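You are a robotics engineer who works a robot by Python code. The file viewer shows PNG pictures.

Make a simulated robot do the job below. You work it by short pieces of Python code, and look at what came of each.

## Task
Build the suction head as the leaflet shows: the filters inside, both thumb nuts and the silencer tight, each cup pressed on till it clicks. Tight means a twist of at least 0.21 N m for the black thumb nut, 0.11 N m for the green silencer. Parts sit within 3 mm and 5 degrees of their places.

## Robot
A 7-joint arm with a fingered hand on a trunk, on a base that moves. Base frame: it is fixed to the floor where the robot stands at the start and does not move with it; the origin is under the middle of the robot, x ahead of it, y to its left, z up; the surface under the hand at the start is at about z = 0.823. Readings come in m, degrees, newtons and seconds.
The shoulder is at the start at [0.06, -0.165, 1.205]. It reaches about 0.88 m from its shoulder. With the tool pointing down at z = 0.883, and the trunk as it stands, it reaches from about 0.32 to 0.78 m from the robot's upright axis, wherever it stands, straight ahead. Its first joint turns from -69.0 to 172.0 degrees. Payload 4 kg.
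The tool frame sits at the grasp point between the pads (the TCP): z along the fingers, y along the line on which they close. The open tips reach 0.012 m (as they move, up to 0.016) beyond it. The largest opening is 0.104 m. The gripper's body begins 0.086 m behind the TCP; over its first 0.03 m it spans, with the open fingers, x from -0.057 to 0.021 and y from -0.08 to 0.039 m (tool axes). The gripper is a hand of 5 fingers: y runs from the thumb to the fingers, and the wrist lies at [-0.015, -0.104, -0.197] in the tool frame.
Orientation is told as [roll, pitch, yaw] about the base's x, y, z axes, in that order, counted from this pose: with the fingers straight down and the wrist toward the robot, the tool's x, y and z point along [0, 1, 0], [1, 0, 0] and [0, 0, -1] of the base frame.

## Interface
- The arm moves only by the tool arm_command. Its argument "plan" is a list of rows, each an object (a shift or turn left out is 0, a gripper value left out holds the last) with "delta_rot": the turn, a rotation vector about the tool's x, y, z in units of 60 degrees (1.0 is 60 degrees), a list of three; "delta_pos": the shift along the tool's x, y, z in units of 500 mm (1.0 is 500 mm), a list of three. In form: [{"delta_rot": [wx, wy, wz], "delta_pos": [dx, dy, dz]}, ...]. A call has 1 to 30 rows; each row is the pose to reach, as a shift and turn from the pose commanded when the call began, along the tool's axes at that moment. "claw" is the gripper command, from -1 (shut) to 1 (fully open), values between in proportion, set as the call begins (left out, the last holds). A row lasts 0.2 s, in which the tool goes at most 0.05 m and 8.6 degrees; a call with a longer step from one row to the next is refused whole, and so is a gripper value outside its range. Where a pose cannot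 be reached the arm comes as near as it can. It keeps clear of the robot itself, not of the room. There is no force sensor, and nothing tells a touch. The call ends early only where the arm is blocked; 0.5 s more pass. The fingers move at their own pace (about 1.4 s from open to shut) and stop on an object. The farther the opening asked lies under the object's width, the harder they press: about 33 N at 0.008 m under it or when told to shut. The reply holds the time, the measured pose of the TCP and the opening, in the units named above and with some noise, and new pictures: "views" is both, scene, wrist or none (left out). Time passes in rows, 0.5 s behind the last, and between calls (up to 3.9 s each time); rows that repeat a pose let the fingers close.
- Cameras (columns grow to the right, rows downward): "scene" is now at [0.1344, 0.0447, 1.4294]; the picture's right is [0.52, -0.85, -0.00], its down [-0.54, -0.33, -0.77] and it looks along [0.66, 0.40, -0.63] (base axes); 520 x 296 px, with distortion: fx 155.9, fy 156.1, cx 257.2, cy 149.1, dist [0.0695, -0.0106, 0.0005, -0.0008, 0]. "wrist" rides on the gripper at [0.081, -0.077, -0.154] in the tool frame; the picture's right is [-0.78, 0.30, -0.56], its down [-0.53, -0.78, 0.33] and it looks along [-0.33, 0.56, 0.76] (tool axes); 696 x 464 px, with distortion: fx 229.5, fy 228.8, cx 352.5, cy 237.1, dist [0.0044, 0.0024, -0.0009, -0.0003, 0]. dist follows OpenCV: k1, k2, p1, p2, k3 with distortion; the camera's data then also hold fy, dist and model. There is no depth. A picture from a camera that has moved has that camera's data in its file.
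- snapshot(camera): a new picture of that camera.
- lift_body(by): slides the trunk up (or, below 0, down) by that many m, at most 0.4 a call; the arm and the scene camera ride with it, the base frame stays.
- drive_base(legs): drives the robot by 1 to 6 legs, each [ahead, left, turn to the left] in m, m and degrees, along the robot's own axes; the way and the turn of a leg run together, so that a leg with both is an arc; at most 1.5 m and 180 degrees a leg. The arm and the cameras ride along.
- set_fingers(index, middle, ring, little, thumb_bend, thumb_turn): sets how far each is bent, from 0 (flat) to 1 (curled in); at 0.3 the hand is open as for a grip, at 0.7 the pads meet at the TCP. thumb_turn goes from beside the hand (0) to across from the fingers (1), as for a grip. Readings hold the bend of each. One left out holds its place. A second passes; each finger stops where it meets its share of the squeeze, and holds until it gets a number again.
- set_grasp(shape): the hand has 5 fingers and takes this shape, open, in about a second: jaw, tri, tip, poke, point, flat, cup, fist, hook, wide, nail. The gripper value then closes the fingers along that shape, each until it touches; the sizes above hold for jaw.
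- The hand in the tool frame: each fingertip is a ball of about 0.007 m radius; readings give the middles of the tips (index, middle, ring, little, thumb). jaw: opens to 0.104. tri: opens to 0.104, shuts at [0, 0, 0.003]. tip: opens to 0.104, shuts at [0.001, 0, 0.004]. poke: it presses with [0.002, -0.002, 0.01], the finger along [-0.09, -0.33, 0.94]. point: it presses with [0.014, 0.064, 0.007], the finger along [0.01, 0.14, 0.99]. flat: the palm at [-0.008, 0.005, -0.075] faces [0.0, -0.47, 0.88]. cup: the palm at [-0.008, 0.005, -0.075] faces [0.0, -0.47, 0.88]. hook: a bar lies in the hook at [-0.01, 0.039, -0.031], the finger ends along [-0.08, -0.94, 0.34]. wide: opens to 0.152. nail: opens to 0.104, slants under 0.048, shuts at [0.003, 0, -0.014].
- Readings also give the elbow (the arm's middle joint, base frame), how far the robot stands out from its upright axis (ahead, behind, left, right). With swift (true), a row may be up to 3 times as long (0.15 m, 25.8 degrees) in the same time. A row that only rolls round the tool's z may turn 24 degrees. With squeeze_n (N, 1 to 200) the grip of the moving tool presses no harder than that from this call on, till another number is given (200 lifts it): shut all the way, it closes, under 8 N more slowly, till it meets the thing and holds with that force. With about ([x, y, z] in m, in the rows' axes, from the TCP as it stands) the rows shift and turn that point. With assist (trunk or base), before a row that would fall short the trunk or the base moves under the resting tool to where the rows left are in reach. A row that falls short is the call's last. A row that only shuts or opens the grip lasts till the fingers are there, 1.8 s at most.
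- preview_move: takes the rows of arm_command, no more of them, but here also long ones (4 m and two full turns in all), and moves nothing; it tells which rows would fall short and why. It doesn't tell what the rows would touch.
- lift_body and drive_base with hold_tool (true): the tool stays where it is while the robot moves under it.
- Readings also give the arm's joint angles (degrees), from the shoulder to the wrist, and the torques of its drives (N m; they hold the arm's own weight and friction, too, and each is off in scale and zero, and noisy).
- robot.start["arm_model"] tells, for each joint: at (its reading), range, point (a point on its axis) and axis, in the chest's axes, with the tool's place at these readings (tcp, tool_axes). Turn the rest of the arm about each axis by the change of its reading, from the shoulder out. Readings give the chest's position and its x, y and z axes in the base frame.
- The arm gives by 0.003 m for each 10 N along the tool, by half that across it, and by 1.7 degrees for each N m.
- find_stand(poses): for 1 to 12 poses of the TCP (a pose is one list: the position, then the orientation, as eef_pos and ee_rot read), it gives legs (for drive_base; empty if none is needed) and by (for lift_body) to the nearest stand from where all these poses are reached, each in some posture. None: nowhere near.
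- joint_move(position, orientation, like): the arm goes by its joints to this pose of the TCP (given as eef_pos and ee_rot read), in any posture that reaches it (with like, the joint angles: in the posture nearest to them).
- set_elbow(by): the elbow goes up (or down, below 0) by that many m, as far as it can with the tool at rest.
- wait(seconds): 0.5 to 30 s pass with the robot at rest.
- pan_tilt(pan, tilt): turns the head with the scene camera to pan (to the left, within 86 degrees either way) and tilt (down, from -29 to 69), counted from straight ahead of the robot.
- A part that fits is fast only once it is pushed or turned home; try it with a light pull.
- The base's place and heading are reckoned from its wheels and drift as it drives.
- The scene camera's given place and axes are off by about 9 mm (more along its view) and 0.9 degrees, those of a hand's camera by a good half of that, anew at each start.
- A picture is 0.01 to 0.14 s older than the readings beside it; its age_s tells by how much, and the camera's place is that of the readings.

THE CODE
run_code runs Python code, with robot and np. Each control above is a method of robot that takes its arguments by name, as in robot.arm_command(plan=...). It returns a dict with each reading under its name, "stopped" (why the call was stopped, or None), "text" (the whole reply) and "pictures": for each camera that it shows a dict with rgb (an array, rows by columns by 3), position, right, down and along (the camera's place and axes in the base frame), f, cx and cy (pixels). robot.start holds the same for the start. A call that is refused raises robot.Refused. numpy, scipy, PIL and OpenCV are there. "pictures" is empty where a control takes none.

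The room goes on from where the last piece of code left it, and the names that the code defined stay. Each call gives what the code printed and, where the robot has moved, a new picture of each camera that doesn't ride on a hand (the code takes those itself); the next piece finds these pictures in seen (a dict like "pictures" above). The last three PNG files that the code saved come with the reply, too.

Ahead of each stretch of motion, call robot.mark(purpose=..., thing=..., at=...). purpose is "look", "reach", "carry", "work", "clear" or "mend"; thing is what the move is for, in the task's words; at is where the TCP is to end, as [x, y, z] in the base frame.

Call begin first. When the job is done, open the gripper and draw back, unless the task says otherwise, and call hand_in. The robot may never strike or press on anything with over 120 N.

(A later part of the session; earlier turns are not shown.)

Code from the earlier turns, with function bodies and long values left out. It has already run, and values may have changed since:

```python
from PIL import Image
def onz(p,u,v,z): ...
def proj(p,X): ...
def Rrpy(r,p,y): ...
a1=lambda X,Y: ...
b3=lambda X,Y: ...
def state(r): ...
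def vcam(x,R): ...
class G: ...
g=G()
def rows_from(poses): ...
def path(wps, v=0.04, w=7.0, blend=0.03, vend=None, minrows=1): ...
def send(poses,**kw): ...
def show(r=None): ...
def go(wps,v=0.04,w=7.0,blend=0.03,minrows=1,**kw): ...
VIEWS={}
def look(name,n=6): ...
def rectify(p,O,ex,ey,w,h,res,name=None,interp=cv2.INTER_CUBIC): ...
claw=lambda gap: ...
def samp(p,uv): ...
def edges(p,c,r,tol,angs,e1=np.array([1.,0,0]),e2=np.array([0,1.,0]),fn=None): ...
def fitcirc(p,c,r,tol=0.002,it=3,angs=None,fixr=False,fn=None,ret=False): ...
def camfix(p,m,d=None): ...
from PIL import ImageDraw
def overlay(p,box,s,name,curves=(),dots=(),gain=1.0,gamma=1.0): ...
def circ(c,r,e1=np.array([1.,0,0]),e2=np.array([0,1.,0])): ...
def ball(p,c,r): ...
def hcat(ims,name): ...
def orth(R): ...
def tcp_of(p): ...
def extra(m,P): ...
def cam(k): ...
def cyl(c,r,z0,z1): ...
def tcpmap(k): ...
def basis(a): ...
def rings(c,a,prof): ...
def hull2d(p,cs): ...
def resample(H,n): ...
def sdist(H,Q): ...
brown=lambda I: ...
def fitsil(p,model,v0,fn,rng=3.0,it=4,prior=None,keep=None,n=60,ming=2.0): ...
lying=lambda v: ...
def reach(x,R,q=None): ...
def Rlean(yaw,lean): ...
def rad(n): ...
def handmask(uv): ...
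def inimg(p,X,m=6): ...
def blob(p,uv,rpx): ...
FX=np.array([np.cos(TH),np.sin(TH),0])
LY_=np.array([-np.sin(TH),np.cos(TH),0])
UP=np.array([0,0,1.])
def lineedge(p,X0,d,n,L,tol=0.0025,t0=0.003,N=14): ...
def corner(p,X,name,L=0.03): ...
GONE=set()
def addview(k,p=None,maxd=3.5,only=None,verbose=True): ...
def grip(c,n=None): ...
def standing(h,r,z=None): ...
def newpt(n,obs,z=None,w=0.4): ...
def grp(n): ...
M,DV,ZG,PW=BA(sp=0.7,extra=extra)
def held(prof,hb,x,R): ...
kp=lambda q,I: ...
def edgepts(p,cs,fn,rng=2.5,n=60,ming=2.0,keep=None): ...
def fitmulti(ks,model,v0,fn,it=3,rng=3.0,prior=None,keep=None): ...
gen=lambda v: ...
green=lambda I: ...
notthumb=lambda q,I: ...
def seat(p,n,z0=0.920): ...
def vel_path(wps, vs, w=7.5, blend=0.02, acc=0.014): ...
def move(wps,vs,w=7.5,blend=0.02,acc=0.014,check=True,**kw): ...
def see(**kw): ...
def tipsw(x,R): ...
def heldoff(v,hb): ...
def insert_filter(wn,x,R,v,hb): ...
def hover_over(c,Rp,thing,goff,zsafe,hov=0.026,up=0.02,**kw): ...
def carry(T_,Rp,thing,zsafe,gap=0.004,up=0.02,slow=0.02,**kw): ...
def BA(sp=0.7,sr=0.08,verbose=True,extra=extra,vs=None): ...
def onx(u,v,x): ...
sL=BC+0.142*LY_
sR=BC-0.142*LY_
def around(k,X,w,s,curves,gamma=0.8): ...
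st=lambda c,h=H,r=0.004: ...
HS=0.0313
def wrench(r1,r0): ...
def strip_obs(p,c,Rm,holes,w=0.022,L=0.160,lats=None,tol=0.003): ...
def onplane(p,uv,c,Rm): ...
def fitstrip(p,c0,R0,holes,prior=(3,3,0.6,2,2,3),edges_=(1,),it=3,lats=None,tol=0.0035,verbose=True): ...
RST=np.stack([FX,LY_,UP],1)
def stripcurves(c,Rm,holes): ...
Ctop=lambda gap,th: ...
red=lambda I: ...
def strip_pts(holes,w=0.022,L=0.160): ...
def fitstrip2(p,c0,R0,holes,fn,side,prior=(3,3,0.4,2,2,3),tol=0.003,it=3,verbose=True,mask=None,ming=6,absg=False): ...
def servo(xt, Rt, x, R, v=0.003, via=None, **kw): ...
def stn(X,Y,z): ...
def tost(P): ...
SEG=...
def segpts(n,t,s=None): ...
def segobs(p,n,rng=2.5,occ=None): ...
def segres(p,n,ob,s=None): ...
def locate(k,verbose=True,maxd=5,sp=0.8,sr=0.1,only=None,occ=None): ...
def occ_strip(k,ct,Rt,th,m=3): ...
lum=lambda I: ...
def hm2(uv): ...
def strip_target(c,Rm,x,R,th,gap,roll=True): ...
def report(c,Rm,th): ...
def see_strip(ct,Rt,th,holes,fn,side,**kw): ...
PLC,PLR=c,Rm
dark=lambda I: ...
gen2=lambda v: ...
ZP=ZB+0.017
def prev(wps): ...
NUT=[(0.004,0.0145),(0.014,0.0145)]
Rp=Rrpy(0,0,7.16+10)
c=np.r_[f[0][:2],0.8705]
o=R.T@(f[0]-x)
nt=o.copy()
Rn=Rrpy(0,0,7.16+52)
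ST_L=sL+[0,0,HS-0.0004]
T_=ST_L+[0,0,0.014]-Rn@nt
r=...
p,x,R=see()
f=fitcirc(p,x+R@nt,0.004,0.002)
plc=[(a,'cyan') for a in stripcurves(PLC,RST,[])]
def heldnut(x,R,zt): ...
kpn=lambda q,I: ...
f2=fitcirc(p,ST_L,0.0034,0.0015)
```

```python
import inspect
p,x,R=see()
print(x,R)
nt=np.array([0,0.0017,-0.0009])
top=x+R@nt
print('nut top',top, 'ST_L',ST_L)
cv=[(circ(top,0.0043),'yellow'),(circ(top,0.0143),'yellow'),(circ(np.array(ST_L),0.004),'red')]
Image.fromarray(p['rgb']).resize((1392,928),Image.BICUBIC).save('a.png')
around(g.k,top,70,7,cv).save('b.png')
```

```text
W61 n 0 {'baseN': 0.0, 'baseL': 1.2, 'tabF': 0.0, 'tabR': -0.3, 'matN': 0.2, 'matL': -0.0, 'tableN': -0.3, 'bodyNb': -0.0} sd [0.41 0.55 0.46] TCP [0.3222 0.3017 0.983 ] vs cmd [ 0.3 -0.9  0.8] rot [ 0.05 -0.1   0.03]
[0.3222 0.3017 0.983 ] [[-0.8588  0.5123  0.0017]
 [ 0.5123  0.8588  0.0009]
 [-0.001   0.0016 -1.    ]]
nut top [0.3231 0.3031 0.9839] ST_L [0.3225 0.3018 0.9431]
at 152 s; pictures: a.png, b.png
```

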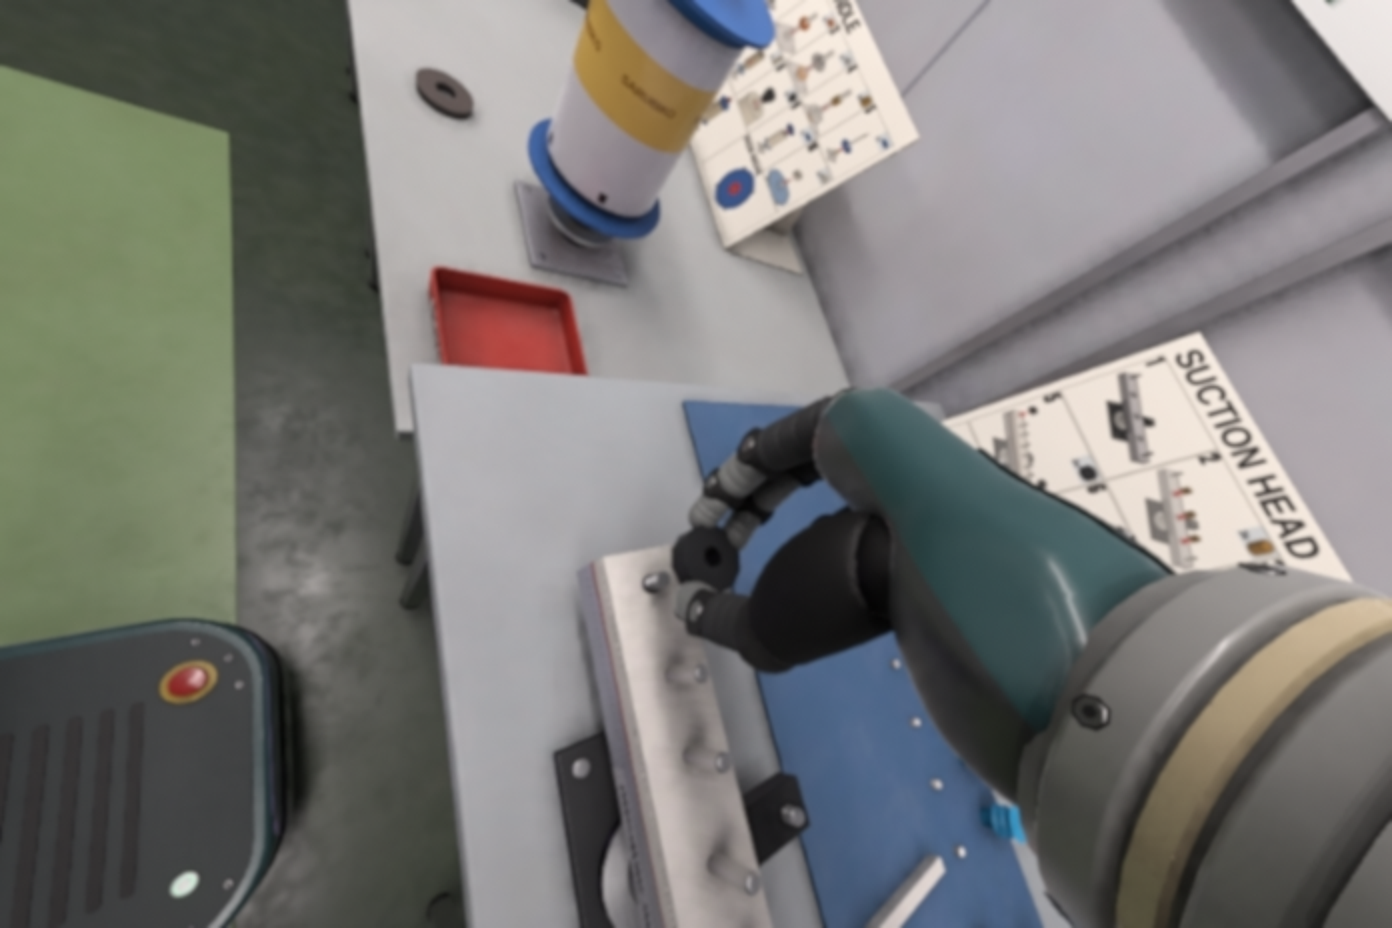

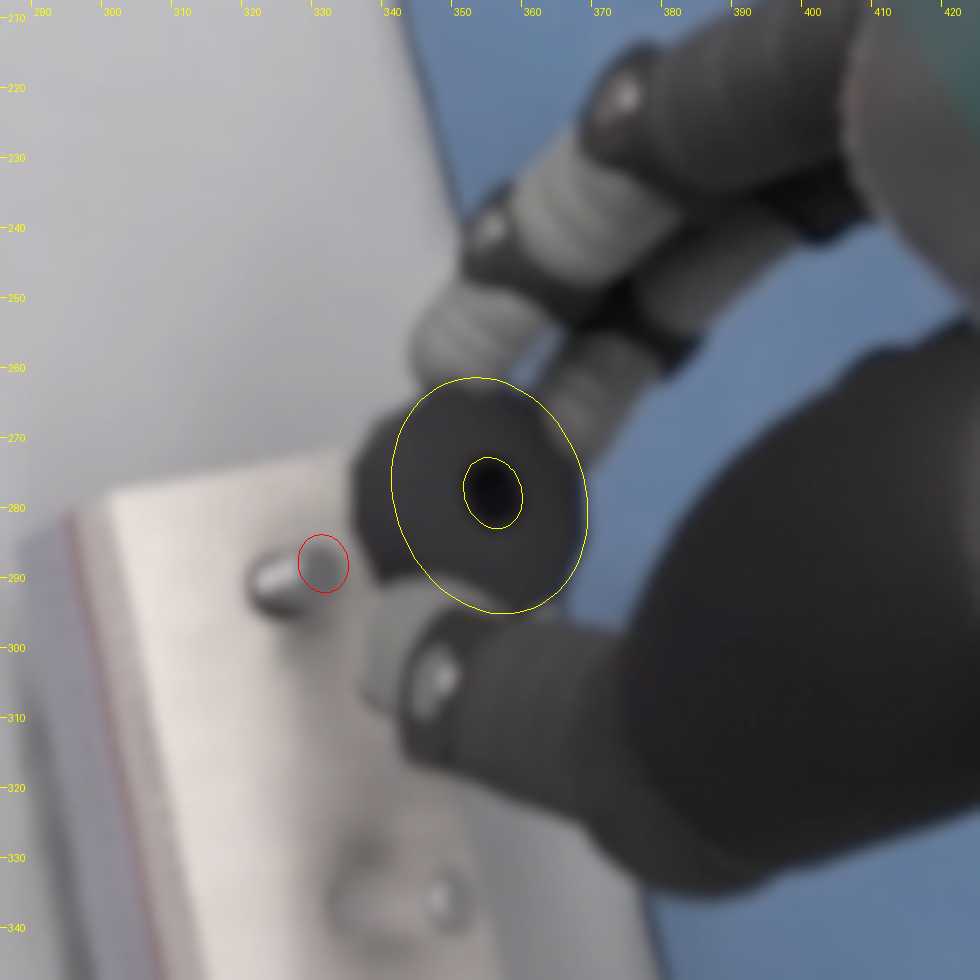

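```python
print({k:np.round(v,4) for k,v in PW.items() if k.startswith(('nut','peg','sl','cup','sil'))})
s=robot.snapshot(camera='scene')['pictures']['scene']
Image.fromarray(s['rgb']).resize((1560,888),Image.BICUBIC).save('a.png')
print(list(VIEWS.keys())[-12:])
```

```text
{'nut1': array([0.5965, 0.4055, 0.8713]), 'nut2': array([0.5118, 0.4015, 0.8712]), 'sl1': array([0.5887, 0.3395, 0.8743]), 'sl2': array([0.5959, 0.285 , 0.8743]), 'peg1': array([0.587 , 0.3181, 0.8613]), 'peg2': array([0.5931, 0.2684, 0.8614]), 'peg3': array([0.5996, 0.2188, 0.8614]), 'peg5': array([0.612 , 0.12  , 0.8614]), 'peg6': array([0.6183, 0.0706, 0.8614]), 'cup1': array([0.6417, 0.3248, 0.8851]), 'cup2': array([0.648 , 0.2753, 0.8851]), 'cup3': array([0.6544, 0.2257, 0.885 ]), 'sl3': array([0.614 , 0.0099, 0.8743]), 'peg4': array([0.6056, 0.1696, 0.8614]), 'peg8': array([ 0.6345, -0.0586,  0.8613]), 'cup4': array([0.6605, 0.1762, 0.885 ]), 'cup5': array([0.6669, 0.1265, 0.8851]), 'cup6': array([0.673 , 0.077 , 0.8851]), 'sl4': array([ 0.5523, -0.0005,  0.8743]), 'sl5': array([ 0.5122, -0.012 ,  0.8744]), 'sl6': array([0.4532, 0.3999, 0.8744])}
['W50', 'W51', 'W52', 'W53', 'W54', 'W55', 'W56', 'W57', 'W58', 'W59', 'W60', 'W61']
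at 152 s; pictures: a.png
```

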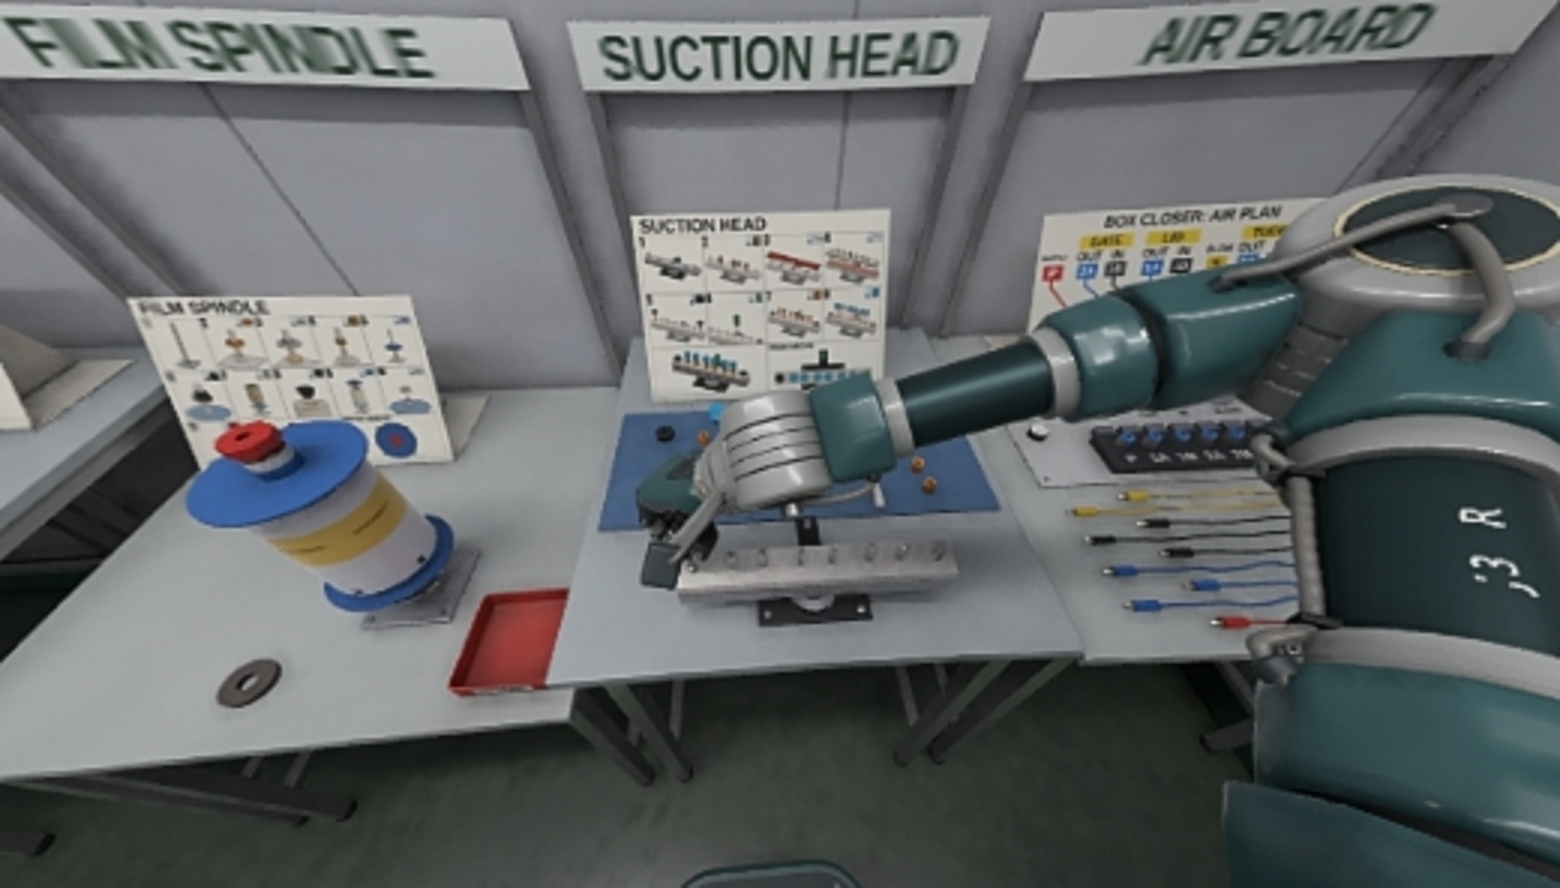

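View /workdir/runs/start0/a.png

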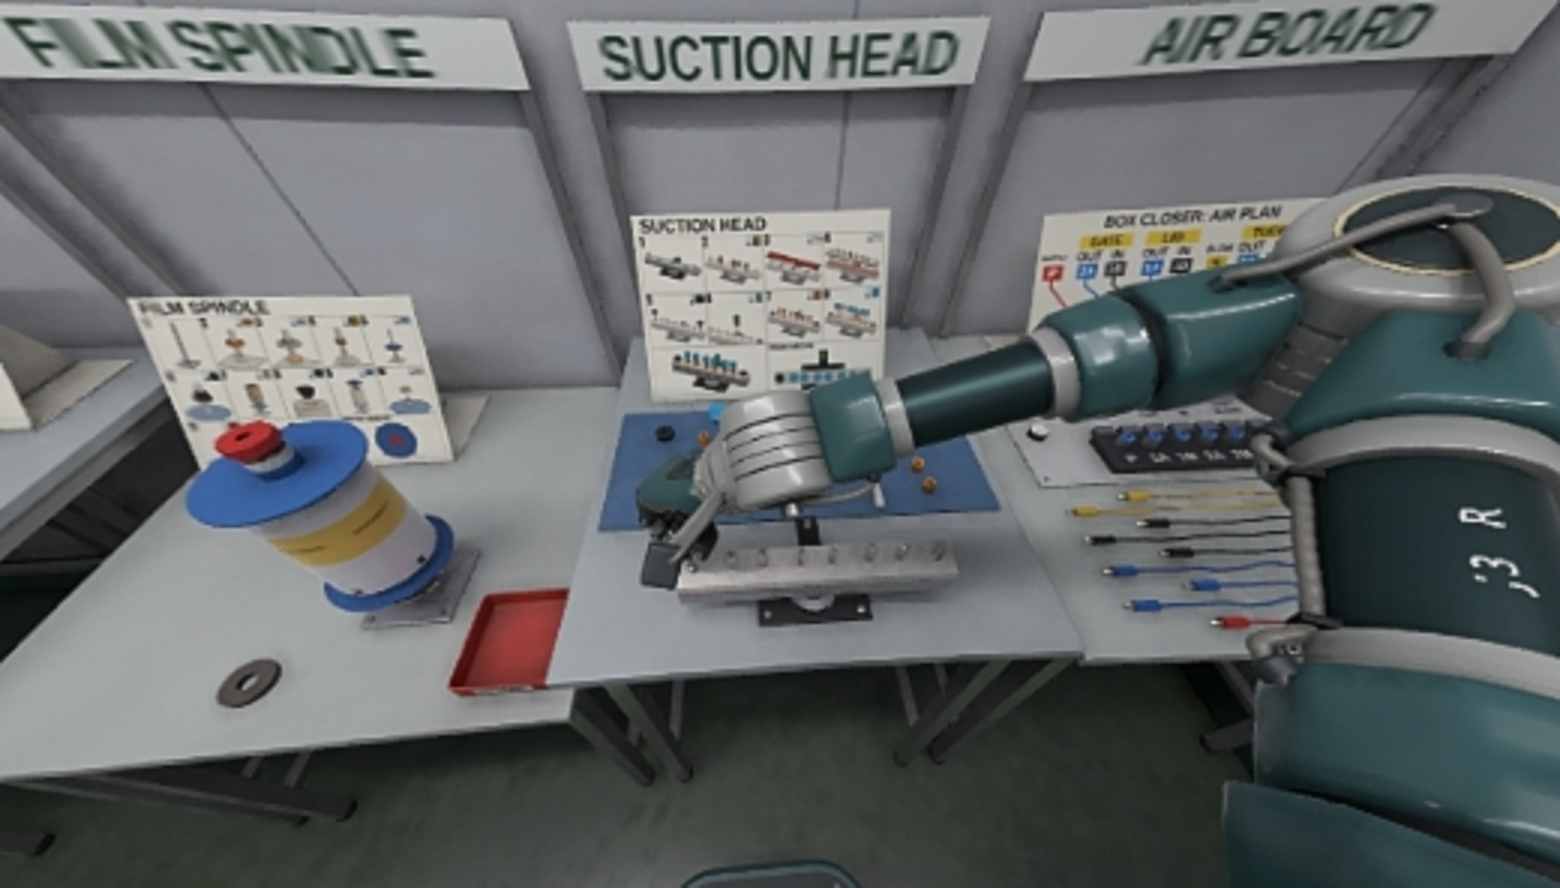

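```python
stv=np.array([0.3220,0.3013,0.9431])
Rn=Rrpy(0,0,59.16)
g.x=x.copy(); g.R=R.copy()
xt=stv+[0,0,0.014+0.002]-Rn@nt
robot.mark(purpose='carry',thing='black thumb nut',at=(xt-[0,0,0.006]).round(4).tolist())
r_h=g.r
r=move([(np.r_[xt[:2],xt[2]+0.012],Rn),(xt,Rn)],[0.007,0.005],blend=0.002,acc=0.003)
p,x,R=see()
c,rr,res,n=fitcirc(p,x+R@nt,0.0043,tol=0.002); print('hole',c,rr,res,n,'tool',R.T@(c-x))
cv=[(circ(c,0.0043),'yellow'),(circ(c,0.0143),'yellow'),(circ(np.r_[c[:2],ZP],0.004),'red')]
around(g.k,c,50,9,cv).save('b.png'); print(wrench(r,r_h))
```

```text
t 153.7 pos [0.3209 0.2996 0.9588] rot [0.0, -0.1, 59.2] err mm [-0.2 -0.2  0.6] gap 0.0219 q [102.5, 32.9, -112.9, 127.1, -124.2, 46.2, -121.5] tq [15.27, 0.48, 6.59, -0.49, -0.36, -0.5, 0.16] chest z 1.2053
W62 n 0 {'baseN': 0.1, 'baseL': 1.0, 'tabF': -0.0, 'tabR': -0.5, 'matN': 0.3, 'matL': -0.1, 'tableN': -0.4, 'bodyNb': 0.1} sd [0.37 0.59 0.44] TCP [0.3218 0.2994 0.9582] vs cmd [ 0.6 -0.5 -0. ] rot [ 0.08 -0.04  0.09]
hole [0.3226 0.3008 0.9591] 0.003943257850013454 0.05398155795107709 48 tool [ 0.      0.0016 -0.0009]
[ 4.69 -0.3   3.64 -0.66  1.42  0.75]
at 154 s; pictures: scene, b.png
```

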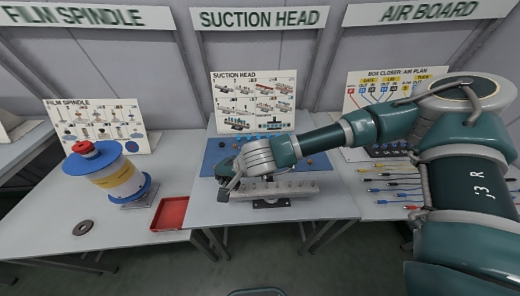

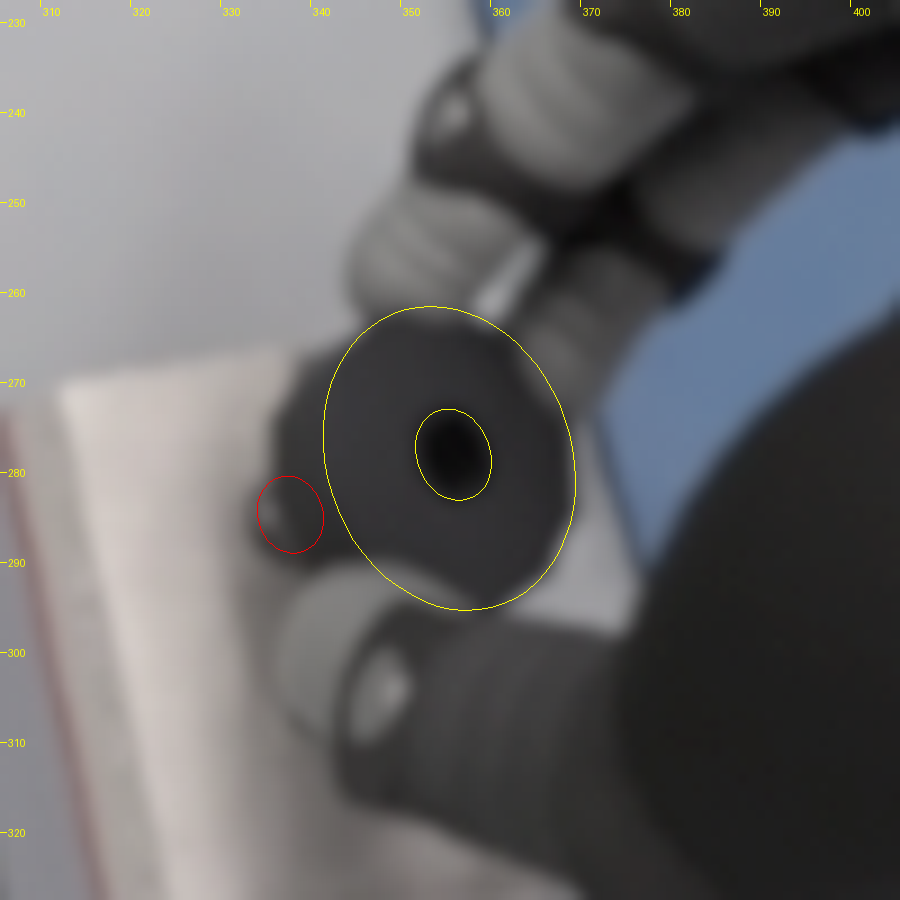

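```python
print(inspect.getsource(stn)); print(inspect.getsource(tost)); print(SEG['plN'],SEG['plL'],SEG['plF'],SEG['plR']); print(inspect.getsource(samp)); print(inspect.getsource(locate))
def ortho(p,c,z,h=0.03,res=0.0002):
    # station-aligned ortho picture: up = station +X, left = station +Y
    t=np.arange(-h,h+1e-9,res); A,B=np.meshgrid(-t,-t,indexing='ij')
    P=np.r_[c[:2],z]+A[...,None]*FX+B[...,None]*LY_
    return samp(p,proj(p,P.reshape(-1,3))).reshape(len(t),len(t),3)
ims=[Image.fromarray(np.clip(ortho(cam(k),ST_L,ZP),0,255).astype(np.uint8)).resize((602,602)) for k in ('W61','W62')]
for im in ims:
    d=ImageDraw.Draw(im); d.ellipse([301-40,301-40,301+40,301+40],outline='red')
hcat(ims).save('b.png') if True else None
```

```text
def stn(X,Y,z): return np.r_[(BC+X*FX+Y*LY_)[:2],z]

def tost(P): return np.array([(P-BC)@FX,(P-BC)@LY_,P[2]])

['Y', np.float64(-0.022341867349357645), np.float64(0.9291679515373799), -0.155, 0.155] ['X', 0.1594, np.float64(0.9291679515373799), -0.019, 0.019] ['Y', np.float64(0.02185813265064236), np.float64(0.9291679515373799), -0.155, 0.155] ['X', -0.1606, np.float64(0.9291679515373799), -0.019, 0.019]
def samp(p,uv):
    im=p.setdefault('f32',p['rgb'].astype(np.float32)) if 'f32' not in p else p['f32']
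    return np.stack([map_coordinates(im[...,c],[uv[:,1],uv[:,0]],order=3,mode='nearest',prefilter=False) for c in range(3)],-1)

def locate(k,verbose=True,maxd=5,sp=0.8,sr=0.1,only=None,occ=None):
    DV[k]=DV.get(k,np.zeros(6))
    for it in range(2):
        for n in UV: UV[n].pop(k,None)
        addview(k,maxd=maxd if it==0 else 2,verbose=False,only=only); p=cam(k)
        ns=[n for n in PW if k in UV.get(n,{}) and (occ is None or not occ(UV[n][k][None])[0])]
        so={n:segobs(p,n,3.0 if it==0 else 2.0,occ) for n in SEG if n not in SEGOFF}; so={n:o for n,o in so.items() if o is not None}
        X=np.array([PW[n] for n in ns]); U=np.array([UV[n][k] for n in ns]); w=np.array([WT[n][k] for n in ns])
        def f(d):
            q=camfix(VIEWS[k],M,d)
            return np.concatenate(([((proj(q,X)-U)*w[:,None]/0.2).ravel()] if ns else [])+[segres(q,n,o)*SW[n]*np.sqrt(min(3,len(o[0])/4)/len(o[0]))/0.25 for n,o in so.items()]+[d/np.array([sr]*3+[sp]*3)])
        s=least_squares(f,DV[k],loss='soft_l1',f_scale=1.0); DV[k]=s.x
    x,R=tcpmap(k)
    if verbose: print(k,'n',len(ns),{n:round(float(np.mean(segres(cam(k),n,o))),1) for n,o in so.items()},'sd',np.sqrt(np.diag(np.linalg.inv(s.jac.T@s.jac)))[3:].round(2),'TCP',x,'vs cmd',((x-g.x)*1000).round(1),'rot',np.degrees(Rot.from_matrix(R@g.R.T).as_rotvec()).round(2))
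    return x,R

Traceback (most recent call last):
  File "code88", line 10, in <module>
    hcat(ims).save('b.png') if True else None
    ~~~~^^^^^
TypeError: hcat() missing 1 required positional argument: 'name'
at 154 s; pictures: none, as the robot has not moved
```

```python
hcat(ims,'b.png')
def edgepos(p,kind,val,z,a,b,rng=0.002,n=12):
    # mean position (station coordinate) of a straight edge seen in p
    t=np.linspace(-rng,rng,41); out=[]
    for s_ in np.linspace(a,b,n):
        P=np.array([stn(val+u,s_,z) if kind=='Y' else stn(s_,val+u,z) for u in t])
        I=samp(p,proj(p,P)); G=np.linalg.norm(np.gradient(I,axis=0),axis=1); j=np.argmax(G[1:-1])+1
        a_,b_,c_=G[j-1:j+2]; out.append(val+t[j]+0.5*(a_-c_)/(a_-2*b_+c_-1e-9)*(t[1]-t[0]))
    return np.array(out)
for k in ('W60','W61','W62'):
    p=cam(k); print(k,(edgepos(p,'Y',-0.0223,ZP,0.10,0.155)*1000).round(1),(edgepos(p,'X',0.1594,ZP,-0.019,-0.003,n=6)*1000).round(1))
```

```text
W60 [-22.5 -22.7 -22.8 -22.6 -22.7 -22.7 -22.7 -22.6 -22.5 -22.5 -22.8 -22.9] [158.7 158.8 158.7 158.8 158.7 158.8]
W61 [-22.6 -22.7 -22.8 -22.6 -22.7 -22.7 -22.7 -22.6 -22.4 -22.6 -22.8 -22.8] [158.8 158.8 158.7 158.8 158.7 158.9]
W62 [-22.7 -22.8 -23.  -22.8 -22.9 -22.8 -22.9 -22.8 -22.9 -23.1 -22.8 -23. ] [158.3 158.5 158.3 158.3 158.4 158.5]
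at 154 s; pictures: b.png
```

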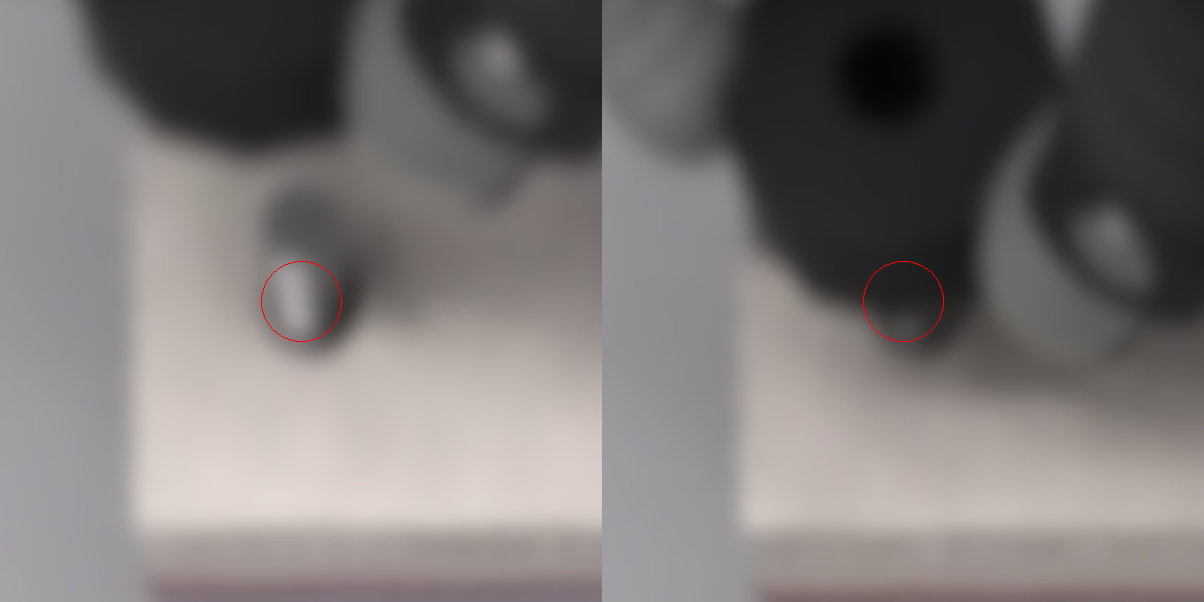

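```python
nt=np.array([0,0.0016,-0.0009])
r0=g.r
r=move([(g.x+[-0.0007,0.0001,-0.001],g.R),(g.x+[-0.0007,0.0001,-0.0045],g.R)],[0.0015,0.0015],blend=0.0005,acc=0.0015)
p,x,R=see()
c,rr,res,n=fitcirc(p,x+R@nt,0.0043,tol=0.002); print('hole',c,rr,res,n,'tool',R.T@(c-x))
cv=[(circ(c,0.0043),'yellow'),(circ(c,0.0143),'yellow'),(circ(np.r_[c[:2],ZP],0.004),'red')]
around(g.k,c,50,9,cv).save('b.png'); print(wrench(r,r0), r['fingertips'])
```

```text
t 154.8 pos [0.3199 0.3011 0.9538] rot [0.0, -0.1, 59.2] err mm [-0.5  1.2  0.1] gap 0.022 q [101.9, 32.7, -113.0, 127.0, -125.2, 46.4, -121.0] tq [15.15, 0.96, 6.15, -0.03, 0.05, -0.78, 0.08] chest z 1.2053
W63 n 0 {'baseN': -0.0, 'baseL': 0.9, 'tabF': 0.0, 'tabR': -0.4, 'matN': 0.3, 'matL': -0.1, 'bodyNb': 0.0} sd [0.41 0.65 0.49] TCP [0.3211 0.2999 0.9539] vs cmd [ 0.6 -0.   0.2] rot [ 0.11 -0.08  0.05]
hole [0.322  0.3013 0.9548] 0.004095902551439521 0.1334037720929302 48 tool [-0.0001  0.0017 -0.0009]
[-0.41  3.18 -1.24 -0.34 -0.74 -0.65] [[0.0079, 0.0178, 0.0038], [-0.0084, 0.0185, 0.0036], [-0.0252, -0.0056, -0.0651], [-0.0369, -0.0047, -0.0703], [-0.0002, -0.0175, 0.0026]]
at 155 s; pictures: scene, b.png
```

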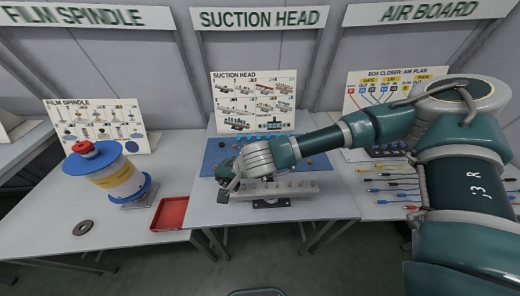

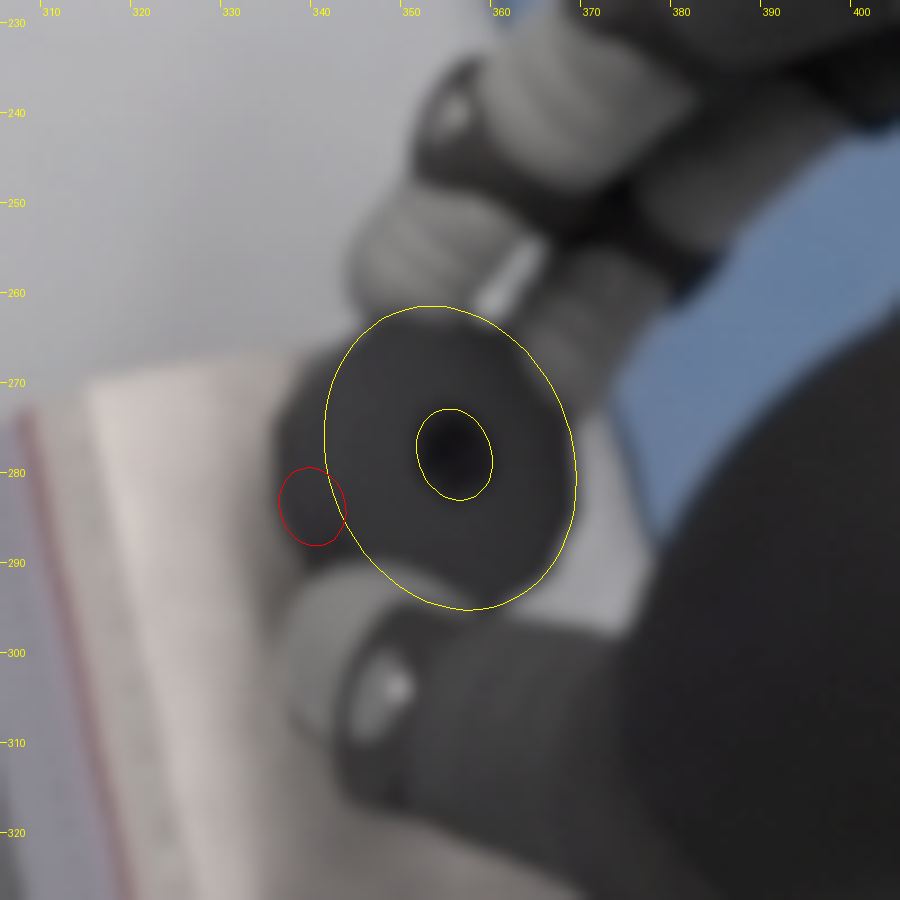

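```python
def nutlook(r0=None,rr0=0.0043,name='b.png',w=50):
    p,x,R=see()
    c,rr,res,n=fitcirc(p,x+R@nt,rr0,tol=0.002); print('hole',c,round(rr,4),round(res,2),n,'tool',R.T@(c-x))
    cv=[(circ(c,0.0043),'yellow'),(circ(c,0.0143),'yellow')]
    around(g.k,c,w,9,cv,gamma=0.6).save(name)
    if r0 is not None: print('wrench',wrench(g.r,r0))
    print(g.r['fingertips'][0],g.r['fingertips'][1],g.r['fingertips'][4])
    return p,x,R,c
r1=g.r
r=move([(g.x+[0,0,-0.004],g.R)],[0.0015],acc=0.0015)
p,x,R,c=nutlook(r1)
```

```text
t 155.9 pos [0.3199 0.3009 0.9504] rot [0.0, -0.1, 59.2] err mm [-0.5  1.   0.7] gap 0.022 q [101.3, 32.7, -113.1, 126.9, -126.0, 46.3, -120.8] tq [14.98, -0.2, 6.15, 0.51, 0.1, -0.63, 0.16] chest z 1.2054
W64 n 0 {'baseN': 0.1, 'baseL': 0.9, 'tabF': 0.0, 'tabR': -0.6, 'matN': 0.3, 'matL': 0.0, 'tableN': -0.5, 'bodyNb': 0.1} sd [0.36 0.58 0.46] TCP [0.3211 0.2995 0.9502] vs cmd [ 0.7 -0.5  0.5] rot [ 0.2  -0.07  0.13]
hole [0.3222 0.301  0.9511] 0.0039 0.17 48 tool [-0.0002  0.0019 -0.0009]
wrench [ 1.95 -3.41  0.36  0.8   0.39  0.48]
[0.0079, 0.0178, 0.0038] [-0.0084, 0.0185, 0.0036] [-0.0002, -0.0175, 0.0026]
at 156 s; pictures: scene, b.png
```

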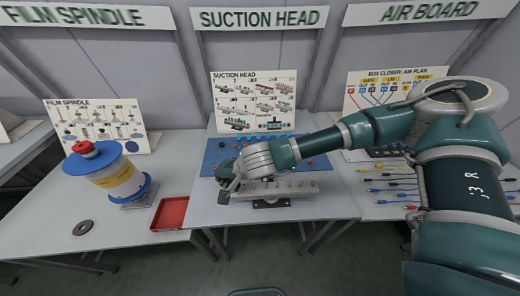

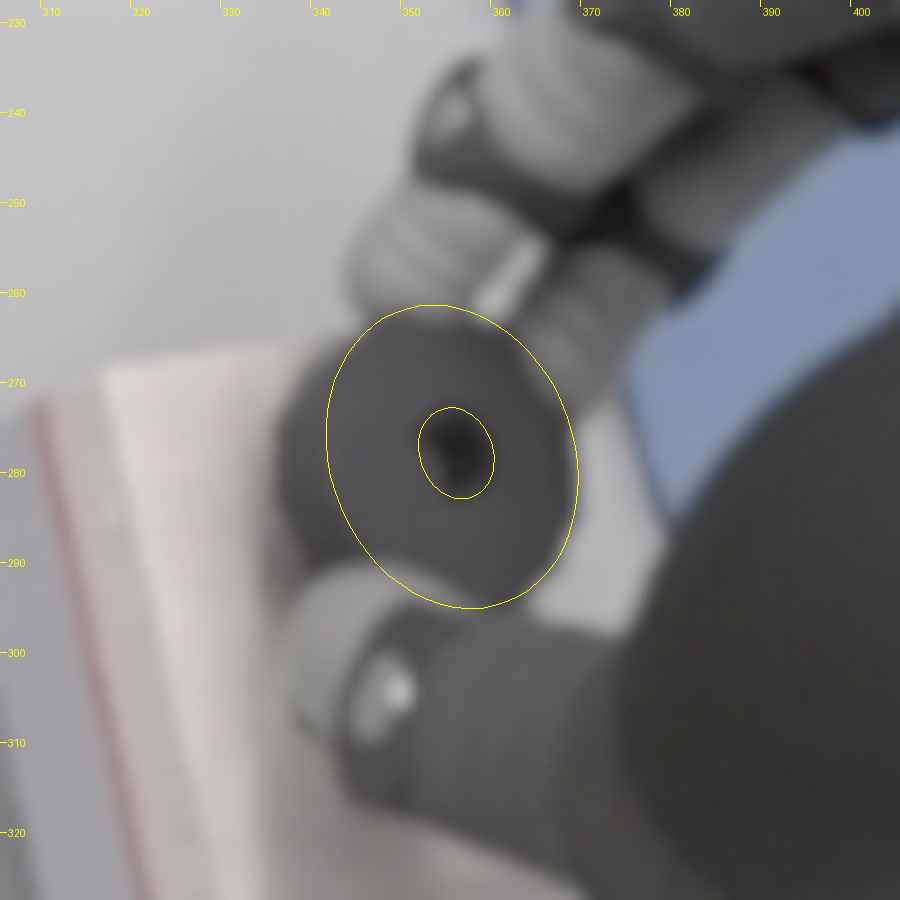

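```python
r2=g.r
r=move([(g.x+[0,0,-0.0035],g.R)],[0.0015],acc=0.0015)
p,x,R,c=nutlook(r2)
```

```text
t 157.1 pos [0.321  0.3006 0.9482] rot [0.1, -0.4, 59.1] err mm [0.6 0.7 2. ] gap 0.0221 q [100.8, 32.7, -113.2, 126.7, -126.7, 46.2, -120.6] tq [13.17, -0.52, 4.67, 0.52, 0.4, -0.73, 0.09] chest z 1.2054
W65 n 0 {'baseN': 0.2, 'baseL': 1.1, 'tabF': 0.0, 'tabR': -0.7, 'matN': 0.2, 'matL': -0.0, 'tableN': -0.5, 'bodyNb': -0.0} sd [0.35 0.65 0.46] TCP [0.3216 0.3001 0.9481] vs cmd [1.2 0.2 1.9] rot [ 0.17 -0.09 -0.02]
hole [0.3231 0.3013 0.949 ] 0.0039 0.13 37 tool [-0.0007  0.0018 -0.0009]
wrench [-0.93 -0.29  4.81 -0.28 -0.31 -0.3 ]
[0.0079, 0.0178, 0.0038] [-0.0084, 0.0185, 0.0036] [-0.0012, -0.0181, 0.0031]
at 157 s; pictures: scene, b.png
```

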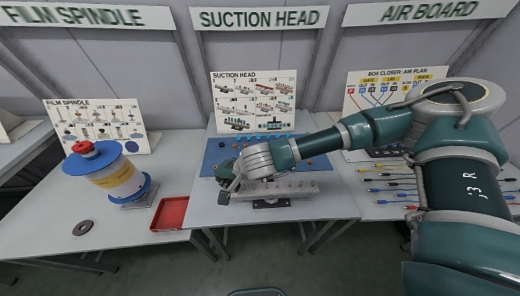

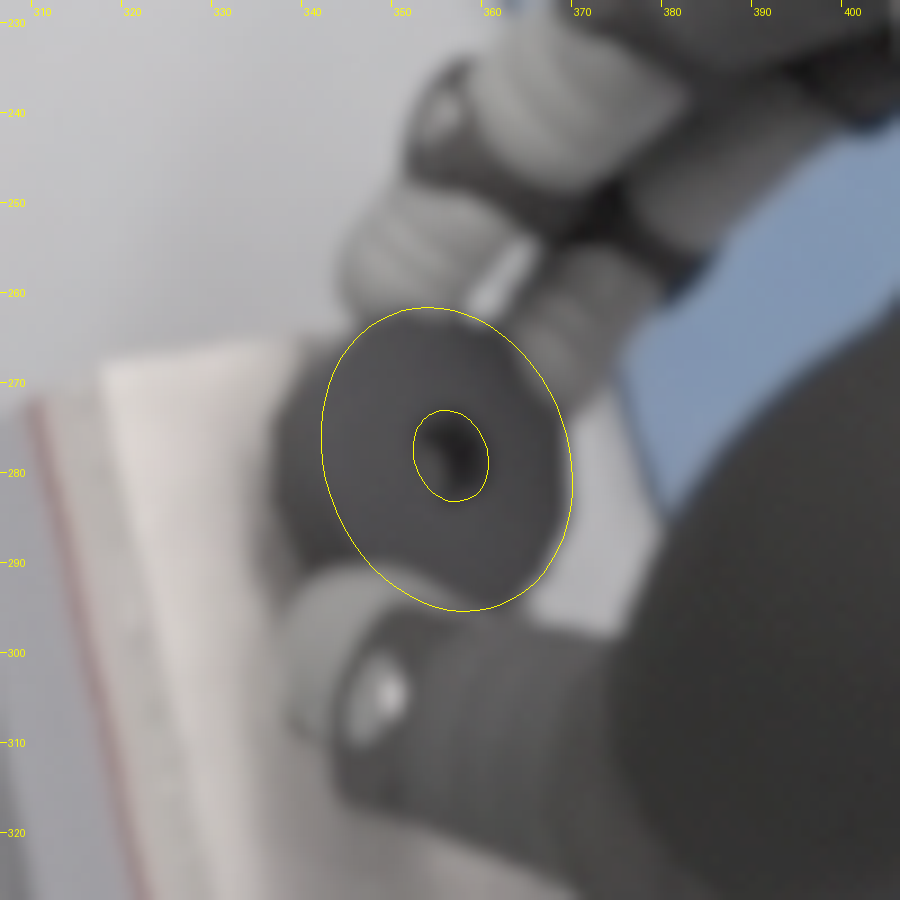

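```python
YAW0=7.16
def yawof(R): return np.degrees(np.arctan2(R[1,1],R[0,1]))-YAW0
def arc(ax,off,y0,y1,z0,z1,w=8.0,ax0=None,ease=True):
    # poses turning about the vertical through ax; off = axis in tool frame
    n=int(np.ceil(abs(y1-y0)/w))+(2 if ease else 0)
    wt=np.ones(n)
    if ease and n>=5: wt[[0,-1]]=0.35; wt[[1,-2]]=0.75
    s=np.cumsum(wt)/wt.sum(); P=[]
    for u in s:
        Rr=Rrpy(0,0,YAW0+y0+(y1-y0)*u); a=np.array(ax[:2]) if ax0 is None else np.array(ax0[:2])+(np.array(ax[:2])-np.array(ax0[:2]))*min(1,3*u)
        P.append((np.r_[a-(Rr@np.r_[off[:2],0])[:2],z0+(z1-z0)*u],Rr))
    return P
print(yawof(g.R),g.x,g.x+g.R@nt)
AXL=np.array([0.3218,0.3013]); off=np.array([-0.0003,0.0017,0])
P=arc(AXL,off,yawof(g.R),-55,g.x[2],g.x[2]-0.0003,ax0=g.x+g.R@off)
print(len(P),robot.preview_move(plan=rows_from(P))['text'][:200])
robot.mark(purpose='work',thing='black thumb nut',at=P[-1][0].round(4).tolist())
r3=g.r
r=send(P); show(r)
p,x,R,c=nutlook()
```

```text
52.000000000000014 [0.3204 0.2999 0.9462] [0.3212 0.3013 0.9471]
16 every row is in reach
fingertips at the last pose, as now bent (base frame): [[0.338, 0.295, 0.942], [0.326, 0.284, 0.942], [0.298, 0.29, 1.011], [0.29, 0.282, 1.016], [0.307, 0.316, 0.943]]
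t 160.7 pos [0.3223 0.3014 0.9471] rot [-0.1, -0.2, -47.9] err mm [ 1.4 -1.4  1.2] gap 0.0234 q [100.8, 1.3, -109.8, 108.6, -97.9, 103.5, -19.1] tq [14.87, 1.01, 6.34, -0.96, 0.43, 0.24, 0.03] chest z 1.2046
W66 n 11 {'tabF': -0.0, 'matN': -0.1, 'matL': 0.5, 'matR': 0.0, 'tableN': -0.5} sd [0.43 0.3  0.4 ] TCP [0.3215 0.3021 0.947 ] vs cmd [ 0.6 -0.6  1.1] rot [-0.15 -0.08  0.29]
hole [0.3228 0.2991 0.9479] 0.0029 0.21 46 tool [-0.0011  0.0031 -0.0009]
[0.0092, 0.0175, 0.0032] [-0.0086, 0.0163, 0.0034] [0.0, -0.0182, 0.0034]
at 161 s; pictures: scene, b.png
```

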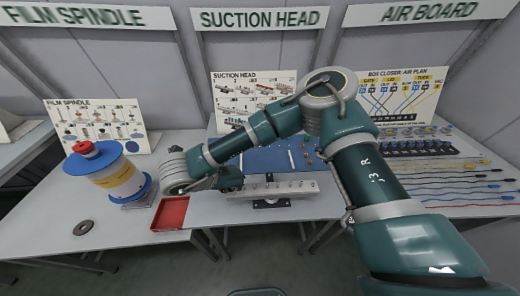

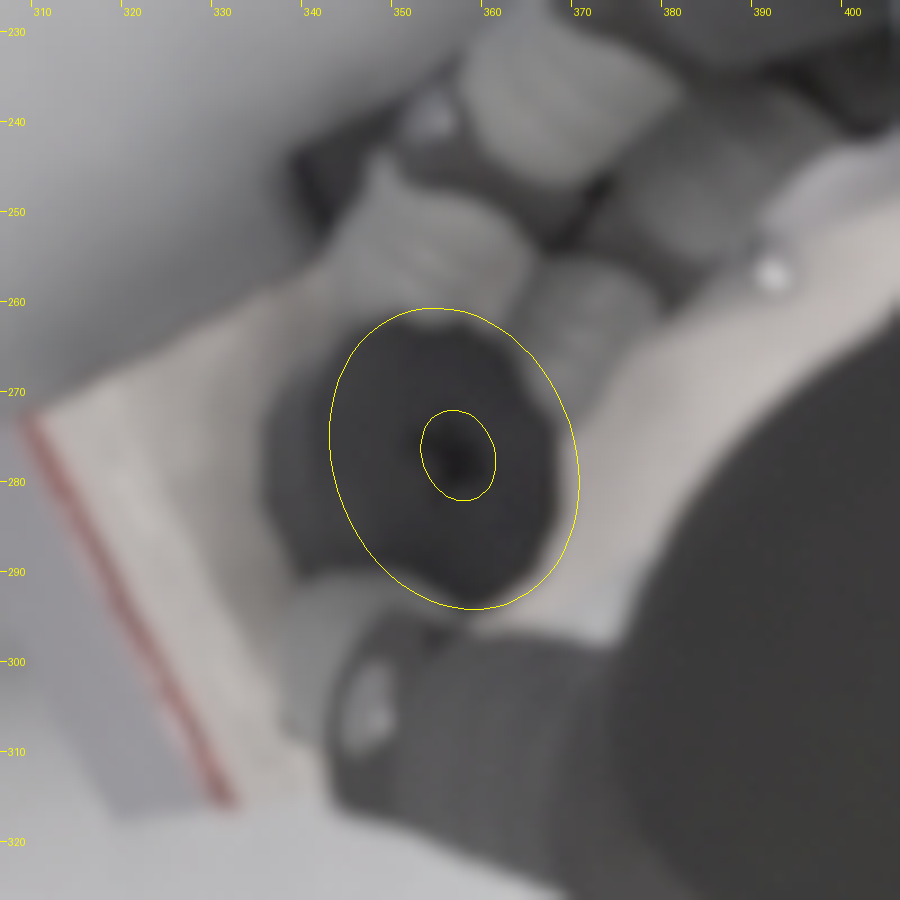

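```python
rA=g.r
P=[(g.x,g.R)]+arc(AXL,off,-55,60,g.x[2],g.x[2]+0.0003,w=8.5)
print(len(P),robot.preview_move(plan=rows_from(P))['text'][:30])
robot.mark(purpose='work',thing='black thumb nut',at=P[-1][0].round(4).tolist())
r=send(P,claw=claw(0.036)); show(r)
p,x,R=see()
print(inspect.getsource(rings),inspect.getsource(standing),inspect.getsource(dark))
c=np.r_[0.3220,0.3013,0.948]
around(g.k,c,50,9,[(circ(c,0.0043),'yellow'),(circ(c,0.0143),'yellow'),(circ(c-[0,0,0.0098],0.0143),'yellow')],gamma=0.6).save('b.png'); print(r['fingertips'])
```

```text
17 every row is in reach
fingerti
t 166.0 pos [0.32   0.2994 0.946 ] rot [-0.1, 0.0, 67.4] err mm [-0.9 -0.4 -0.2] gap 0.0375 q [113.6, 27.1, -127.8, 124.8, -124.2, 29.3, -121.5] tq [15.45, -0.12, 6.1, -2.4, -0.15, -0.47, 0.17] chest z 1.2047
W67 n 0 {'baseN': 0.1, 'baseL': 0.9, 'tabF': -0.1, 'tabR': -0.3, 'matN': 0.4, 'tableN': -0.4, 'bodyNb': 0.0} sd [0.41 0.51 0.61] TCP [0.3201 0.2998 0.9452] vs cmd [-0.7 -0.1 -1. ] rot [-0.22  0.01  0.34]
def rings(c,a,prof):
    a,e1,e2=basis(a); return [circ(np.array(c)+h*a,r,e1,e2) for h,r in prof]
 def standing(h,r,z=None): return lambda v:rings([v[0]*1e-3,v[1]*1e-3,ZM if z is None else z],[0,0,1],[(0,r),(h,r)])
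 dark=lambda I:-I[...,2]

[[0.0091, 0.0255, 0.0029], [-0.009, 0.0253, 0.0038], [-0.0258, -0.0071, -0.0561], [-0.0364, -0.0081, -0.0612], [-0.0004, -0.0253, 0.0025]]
at 166 s; pictures: scene, b.png
```

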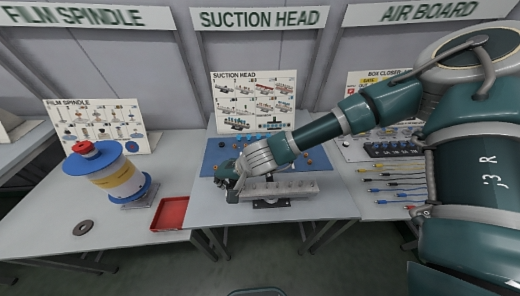

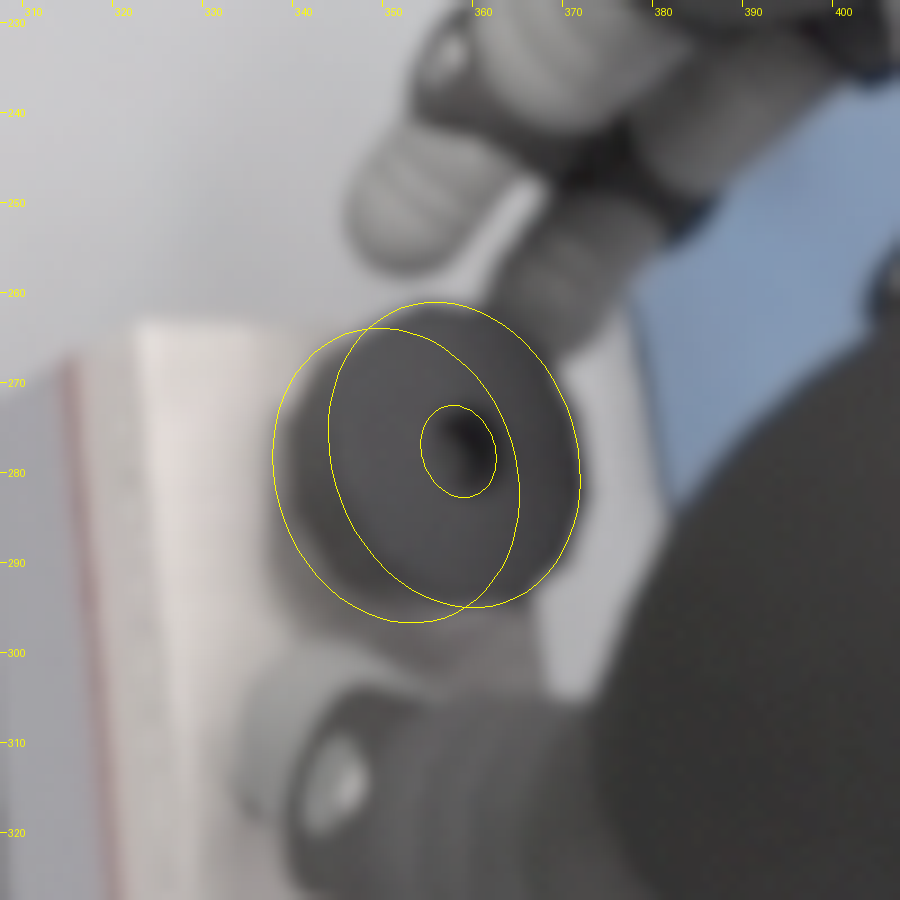

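```python
def nutfit(k,ax,z0=0.947,side=1,show_=True):
    p=cam(k); x,R=tcpmap(k)
    tp=tipsw(x,R); tu=[proj(p,tp[i])[0] for i in (0,1,4)]
    keep=lambda q,I: min(np.linalg.norm(q-t) for t in tu)>11
    mod=lambda v:rings([v[0]*1e-3,v[1]*1e-3,z0],[0,0,1],[(-0.0098,v[2]*1e-3),(0,v[2]*1e-3)])
    v,res,n=fitsil(p,mod,[ax[0]*1e3,ax[1]*1e3,14.1],dark,keep=keep)
    # plate edges for local bias
    eN=np.median(edgepos(p,'Y',-0.0223,ZP,side*0.10,side*0.155))
    eS=np.median(edgepos(p,'X',0.1594 if side>0 else -0.1606,ZP,-0.019,-0.008,n=6))
    c=np.r_[v[:2]*1e-3,z0]; d=c-p['position']; h=d[:2]/np.linalg.norm(d[:2]); sl=np.linalg.norm(d[:2])/-d[2]
    bias=(eN+0.0227)*FX+(eS-(0.1588 if side>0 else -0.1606))*LY_
    e=(c-bias)[:2]-ax[:2]; z=z0+(e@h)/sl
    print('nut',v.round(2),round(res,2),n,'edges',round(eN*1e3,1),round(eS*1e3,1),'top z %.4f'%z,'lateral %.1f'%((e[0]*h[1]-e[1]*h[0])*1e3),'raw z %.4f'%(z0+((c[:2]-ax[:2])@h)/sl))
    cc=p['position']+d*(z-p['position'][2])/d[2]; print(' in tool',R.T@(cc-x))
    if show_: around(k,c,50,9,mod(v),gamma=0.6).save('b.png')
    return z,cc
SLV=np.array([0.3220,0.3013])
z,cc=nutfit(g.k,SLV)
```

```text
nut [324.03 302.01  14.23] 0.2 44 edges -22.7 158.4 top z 0.9499 lateral -0.3 raw z 0.9498
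 in tool [-0.0011  0.0019 -0.0048]
at 166 s; pictures: b.png
```

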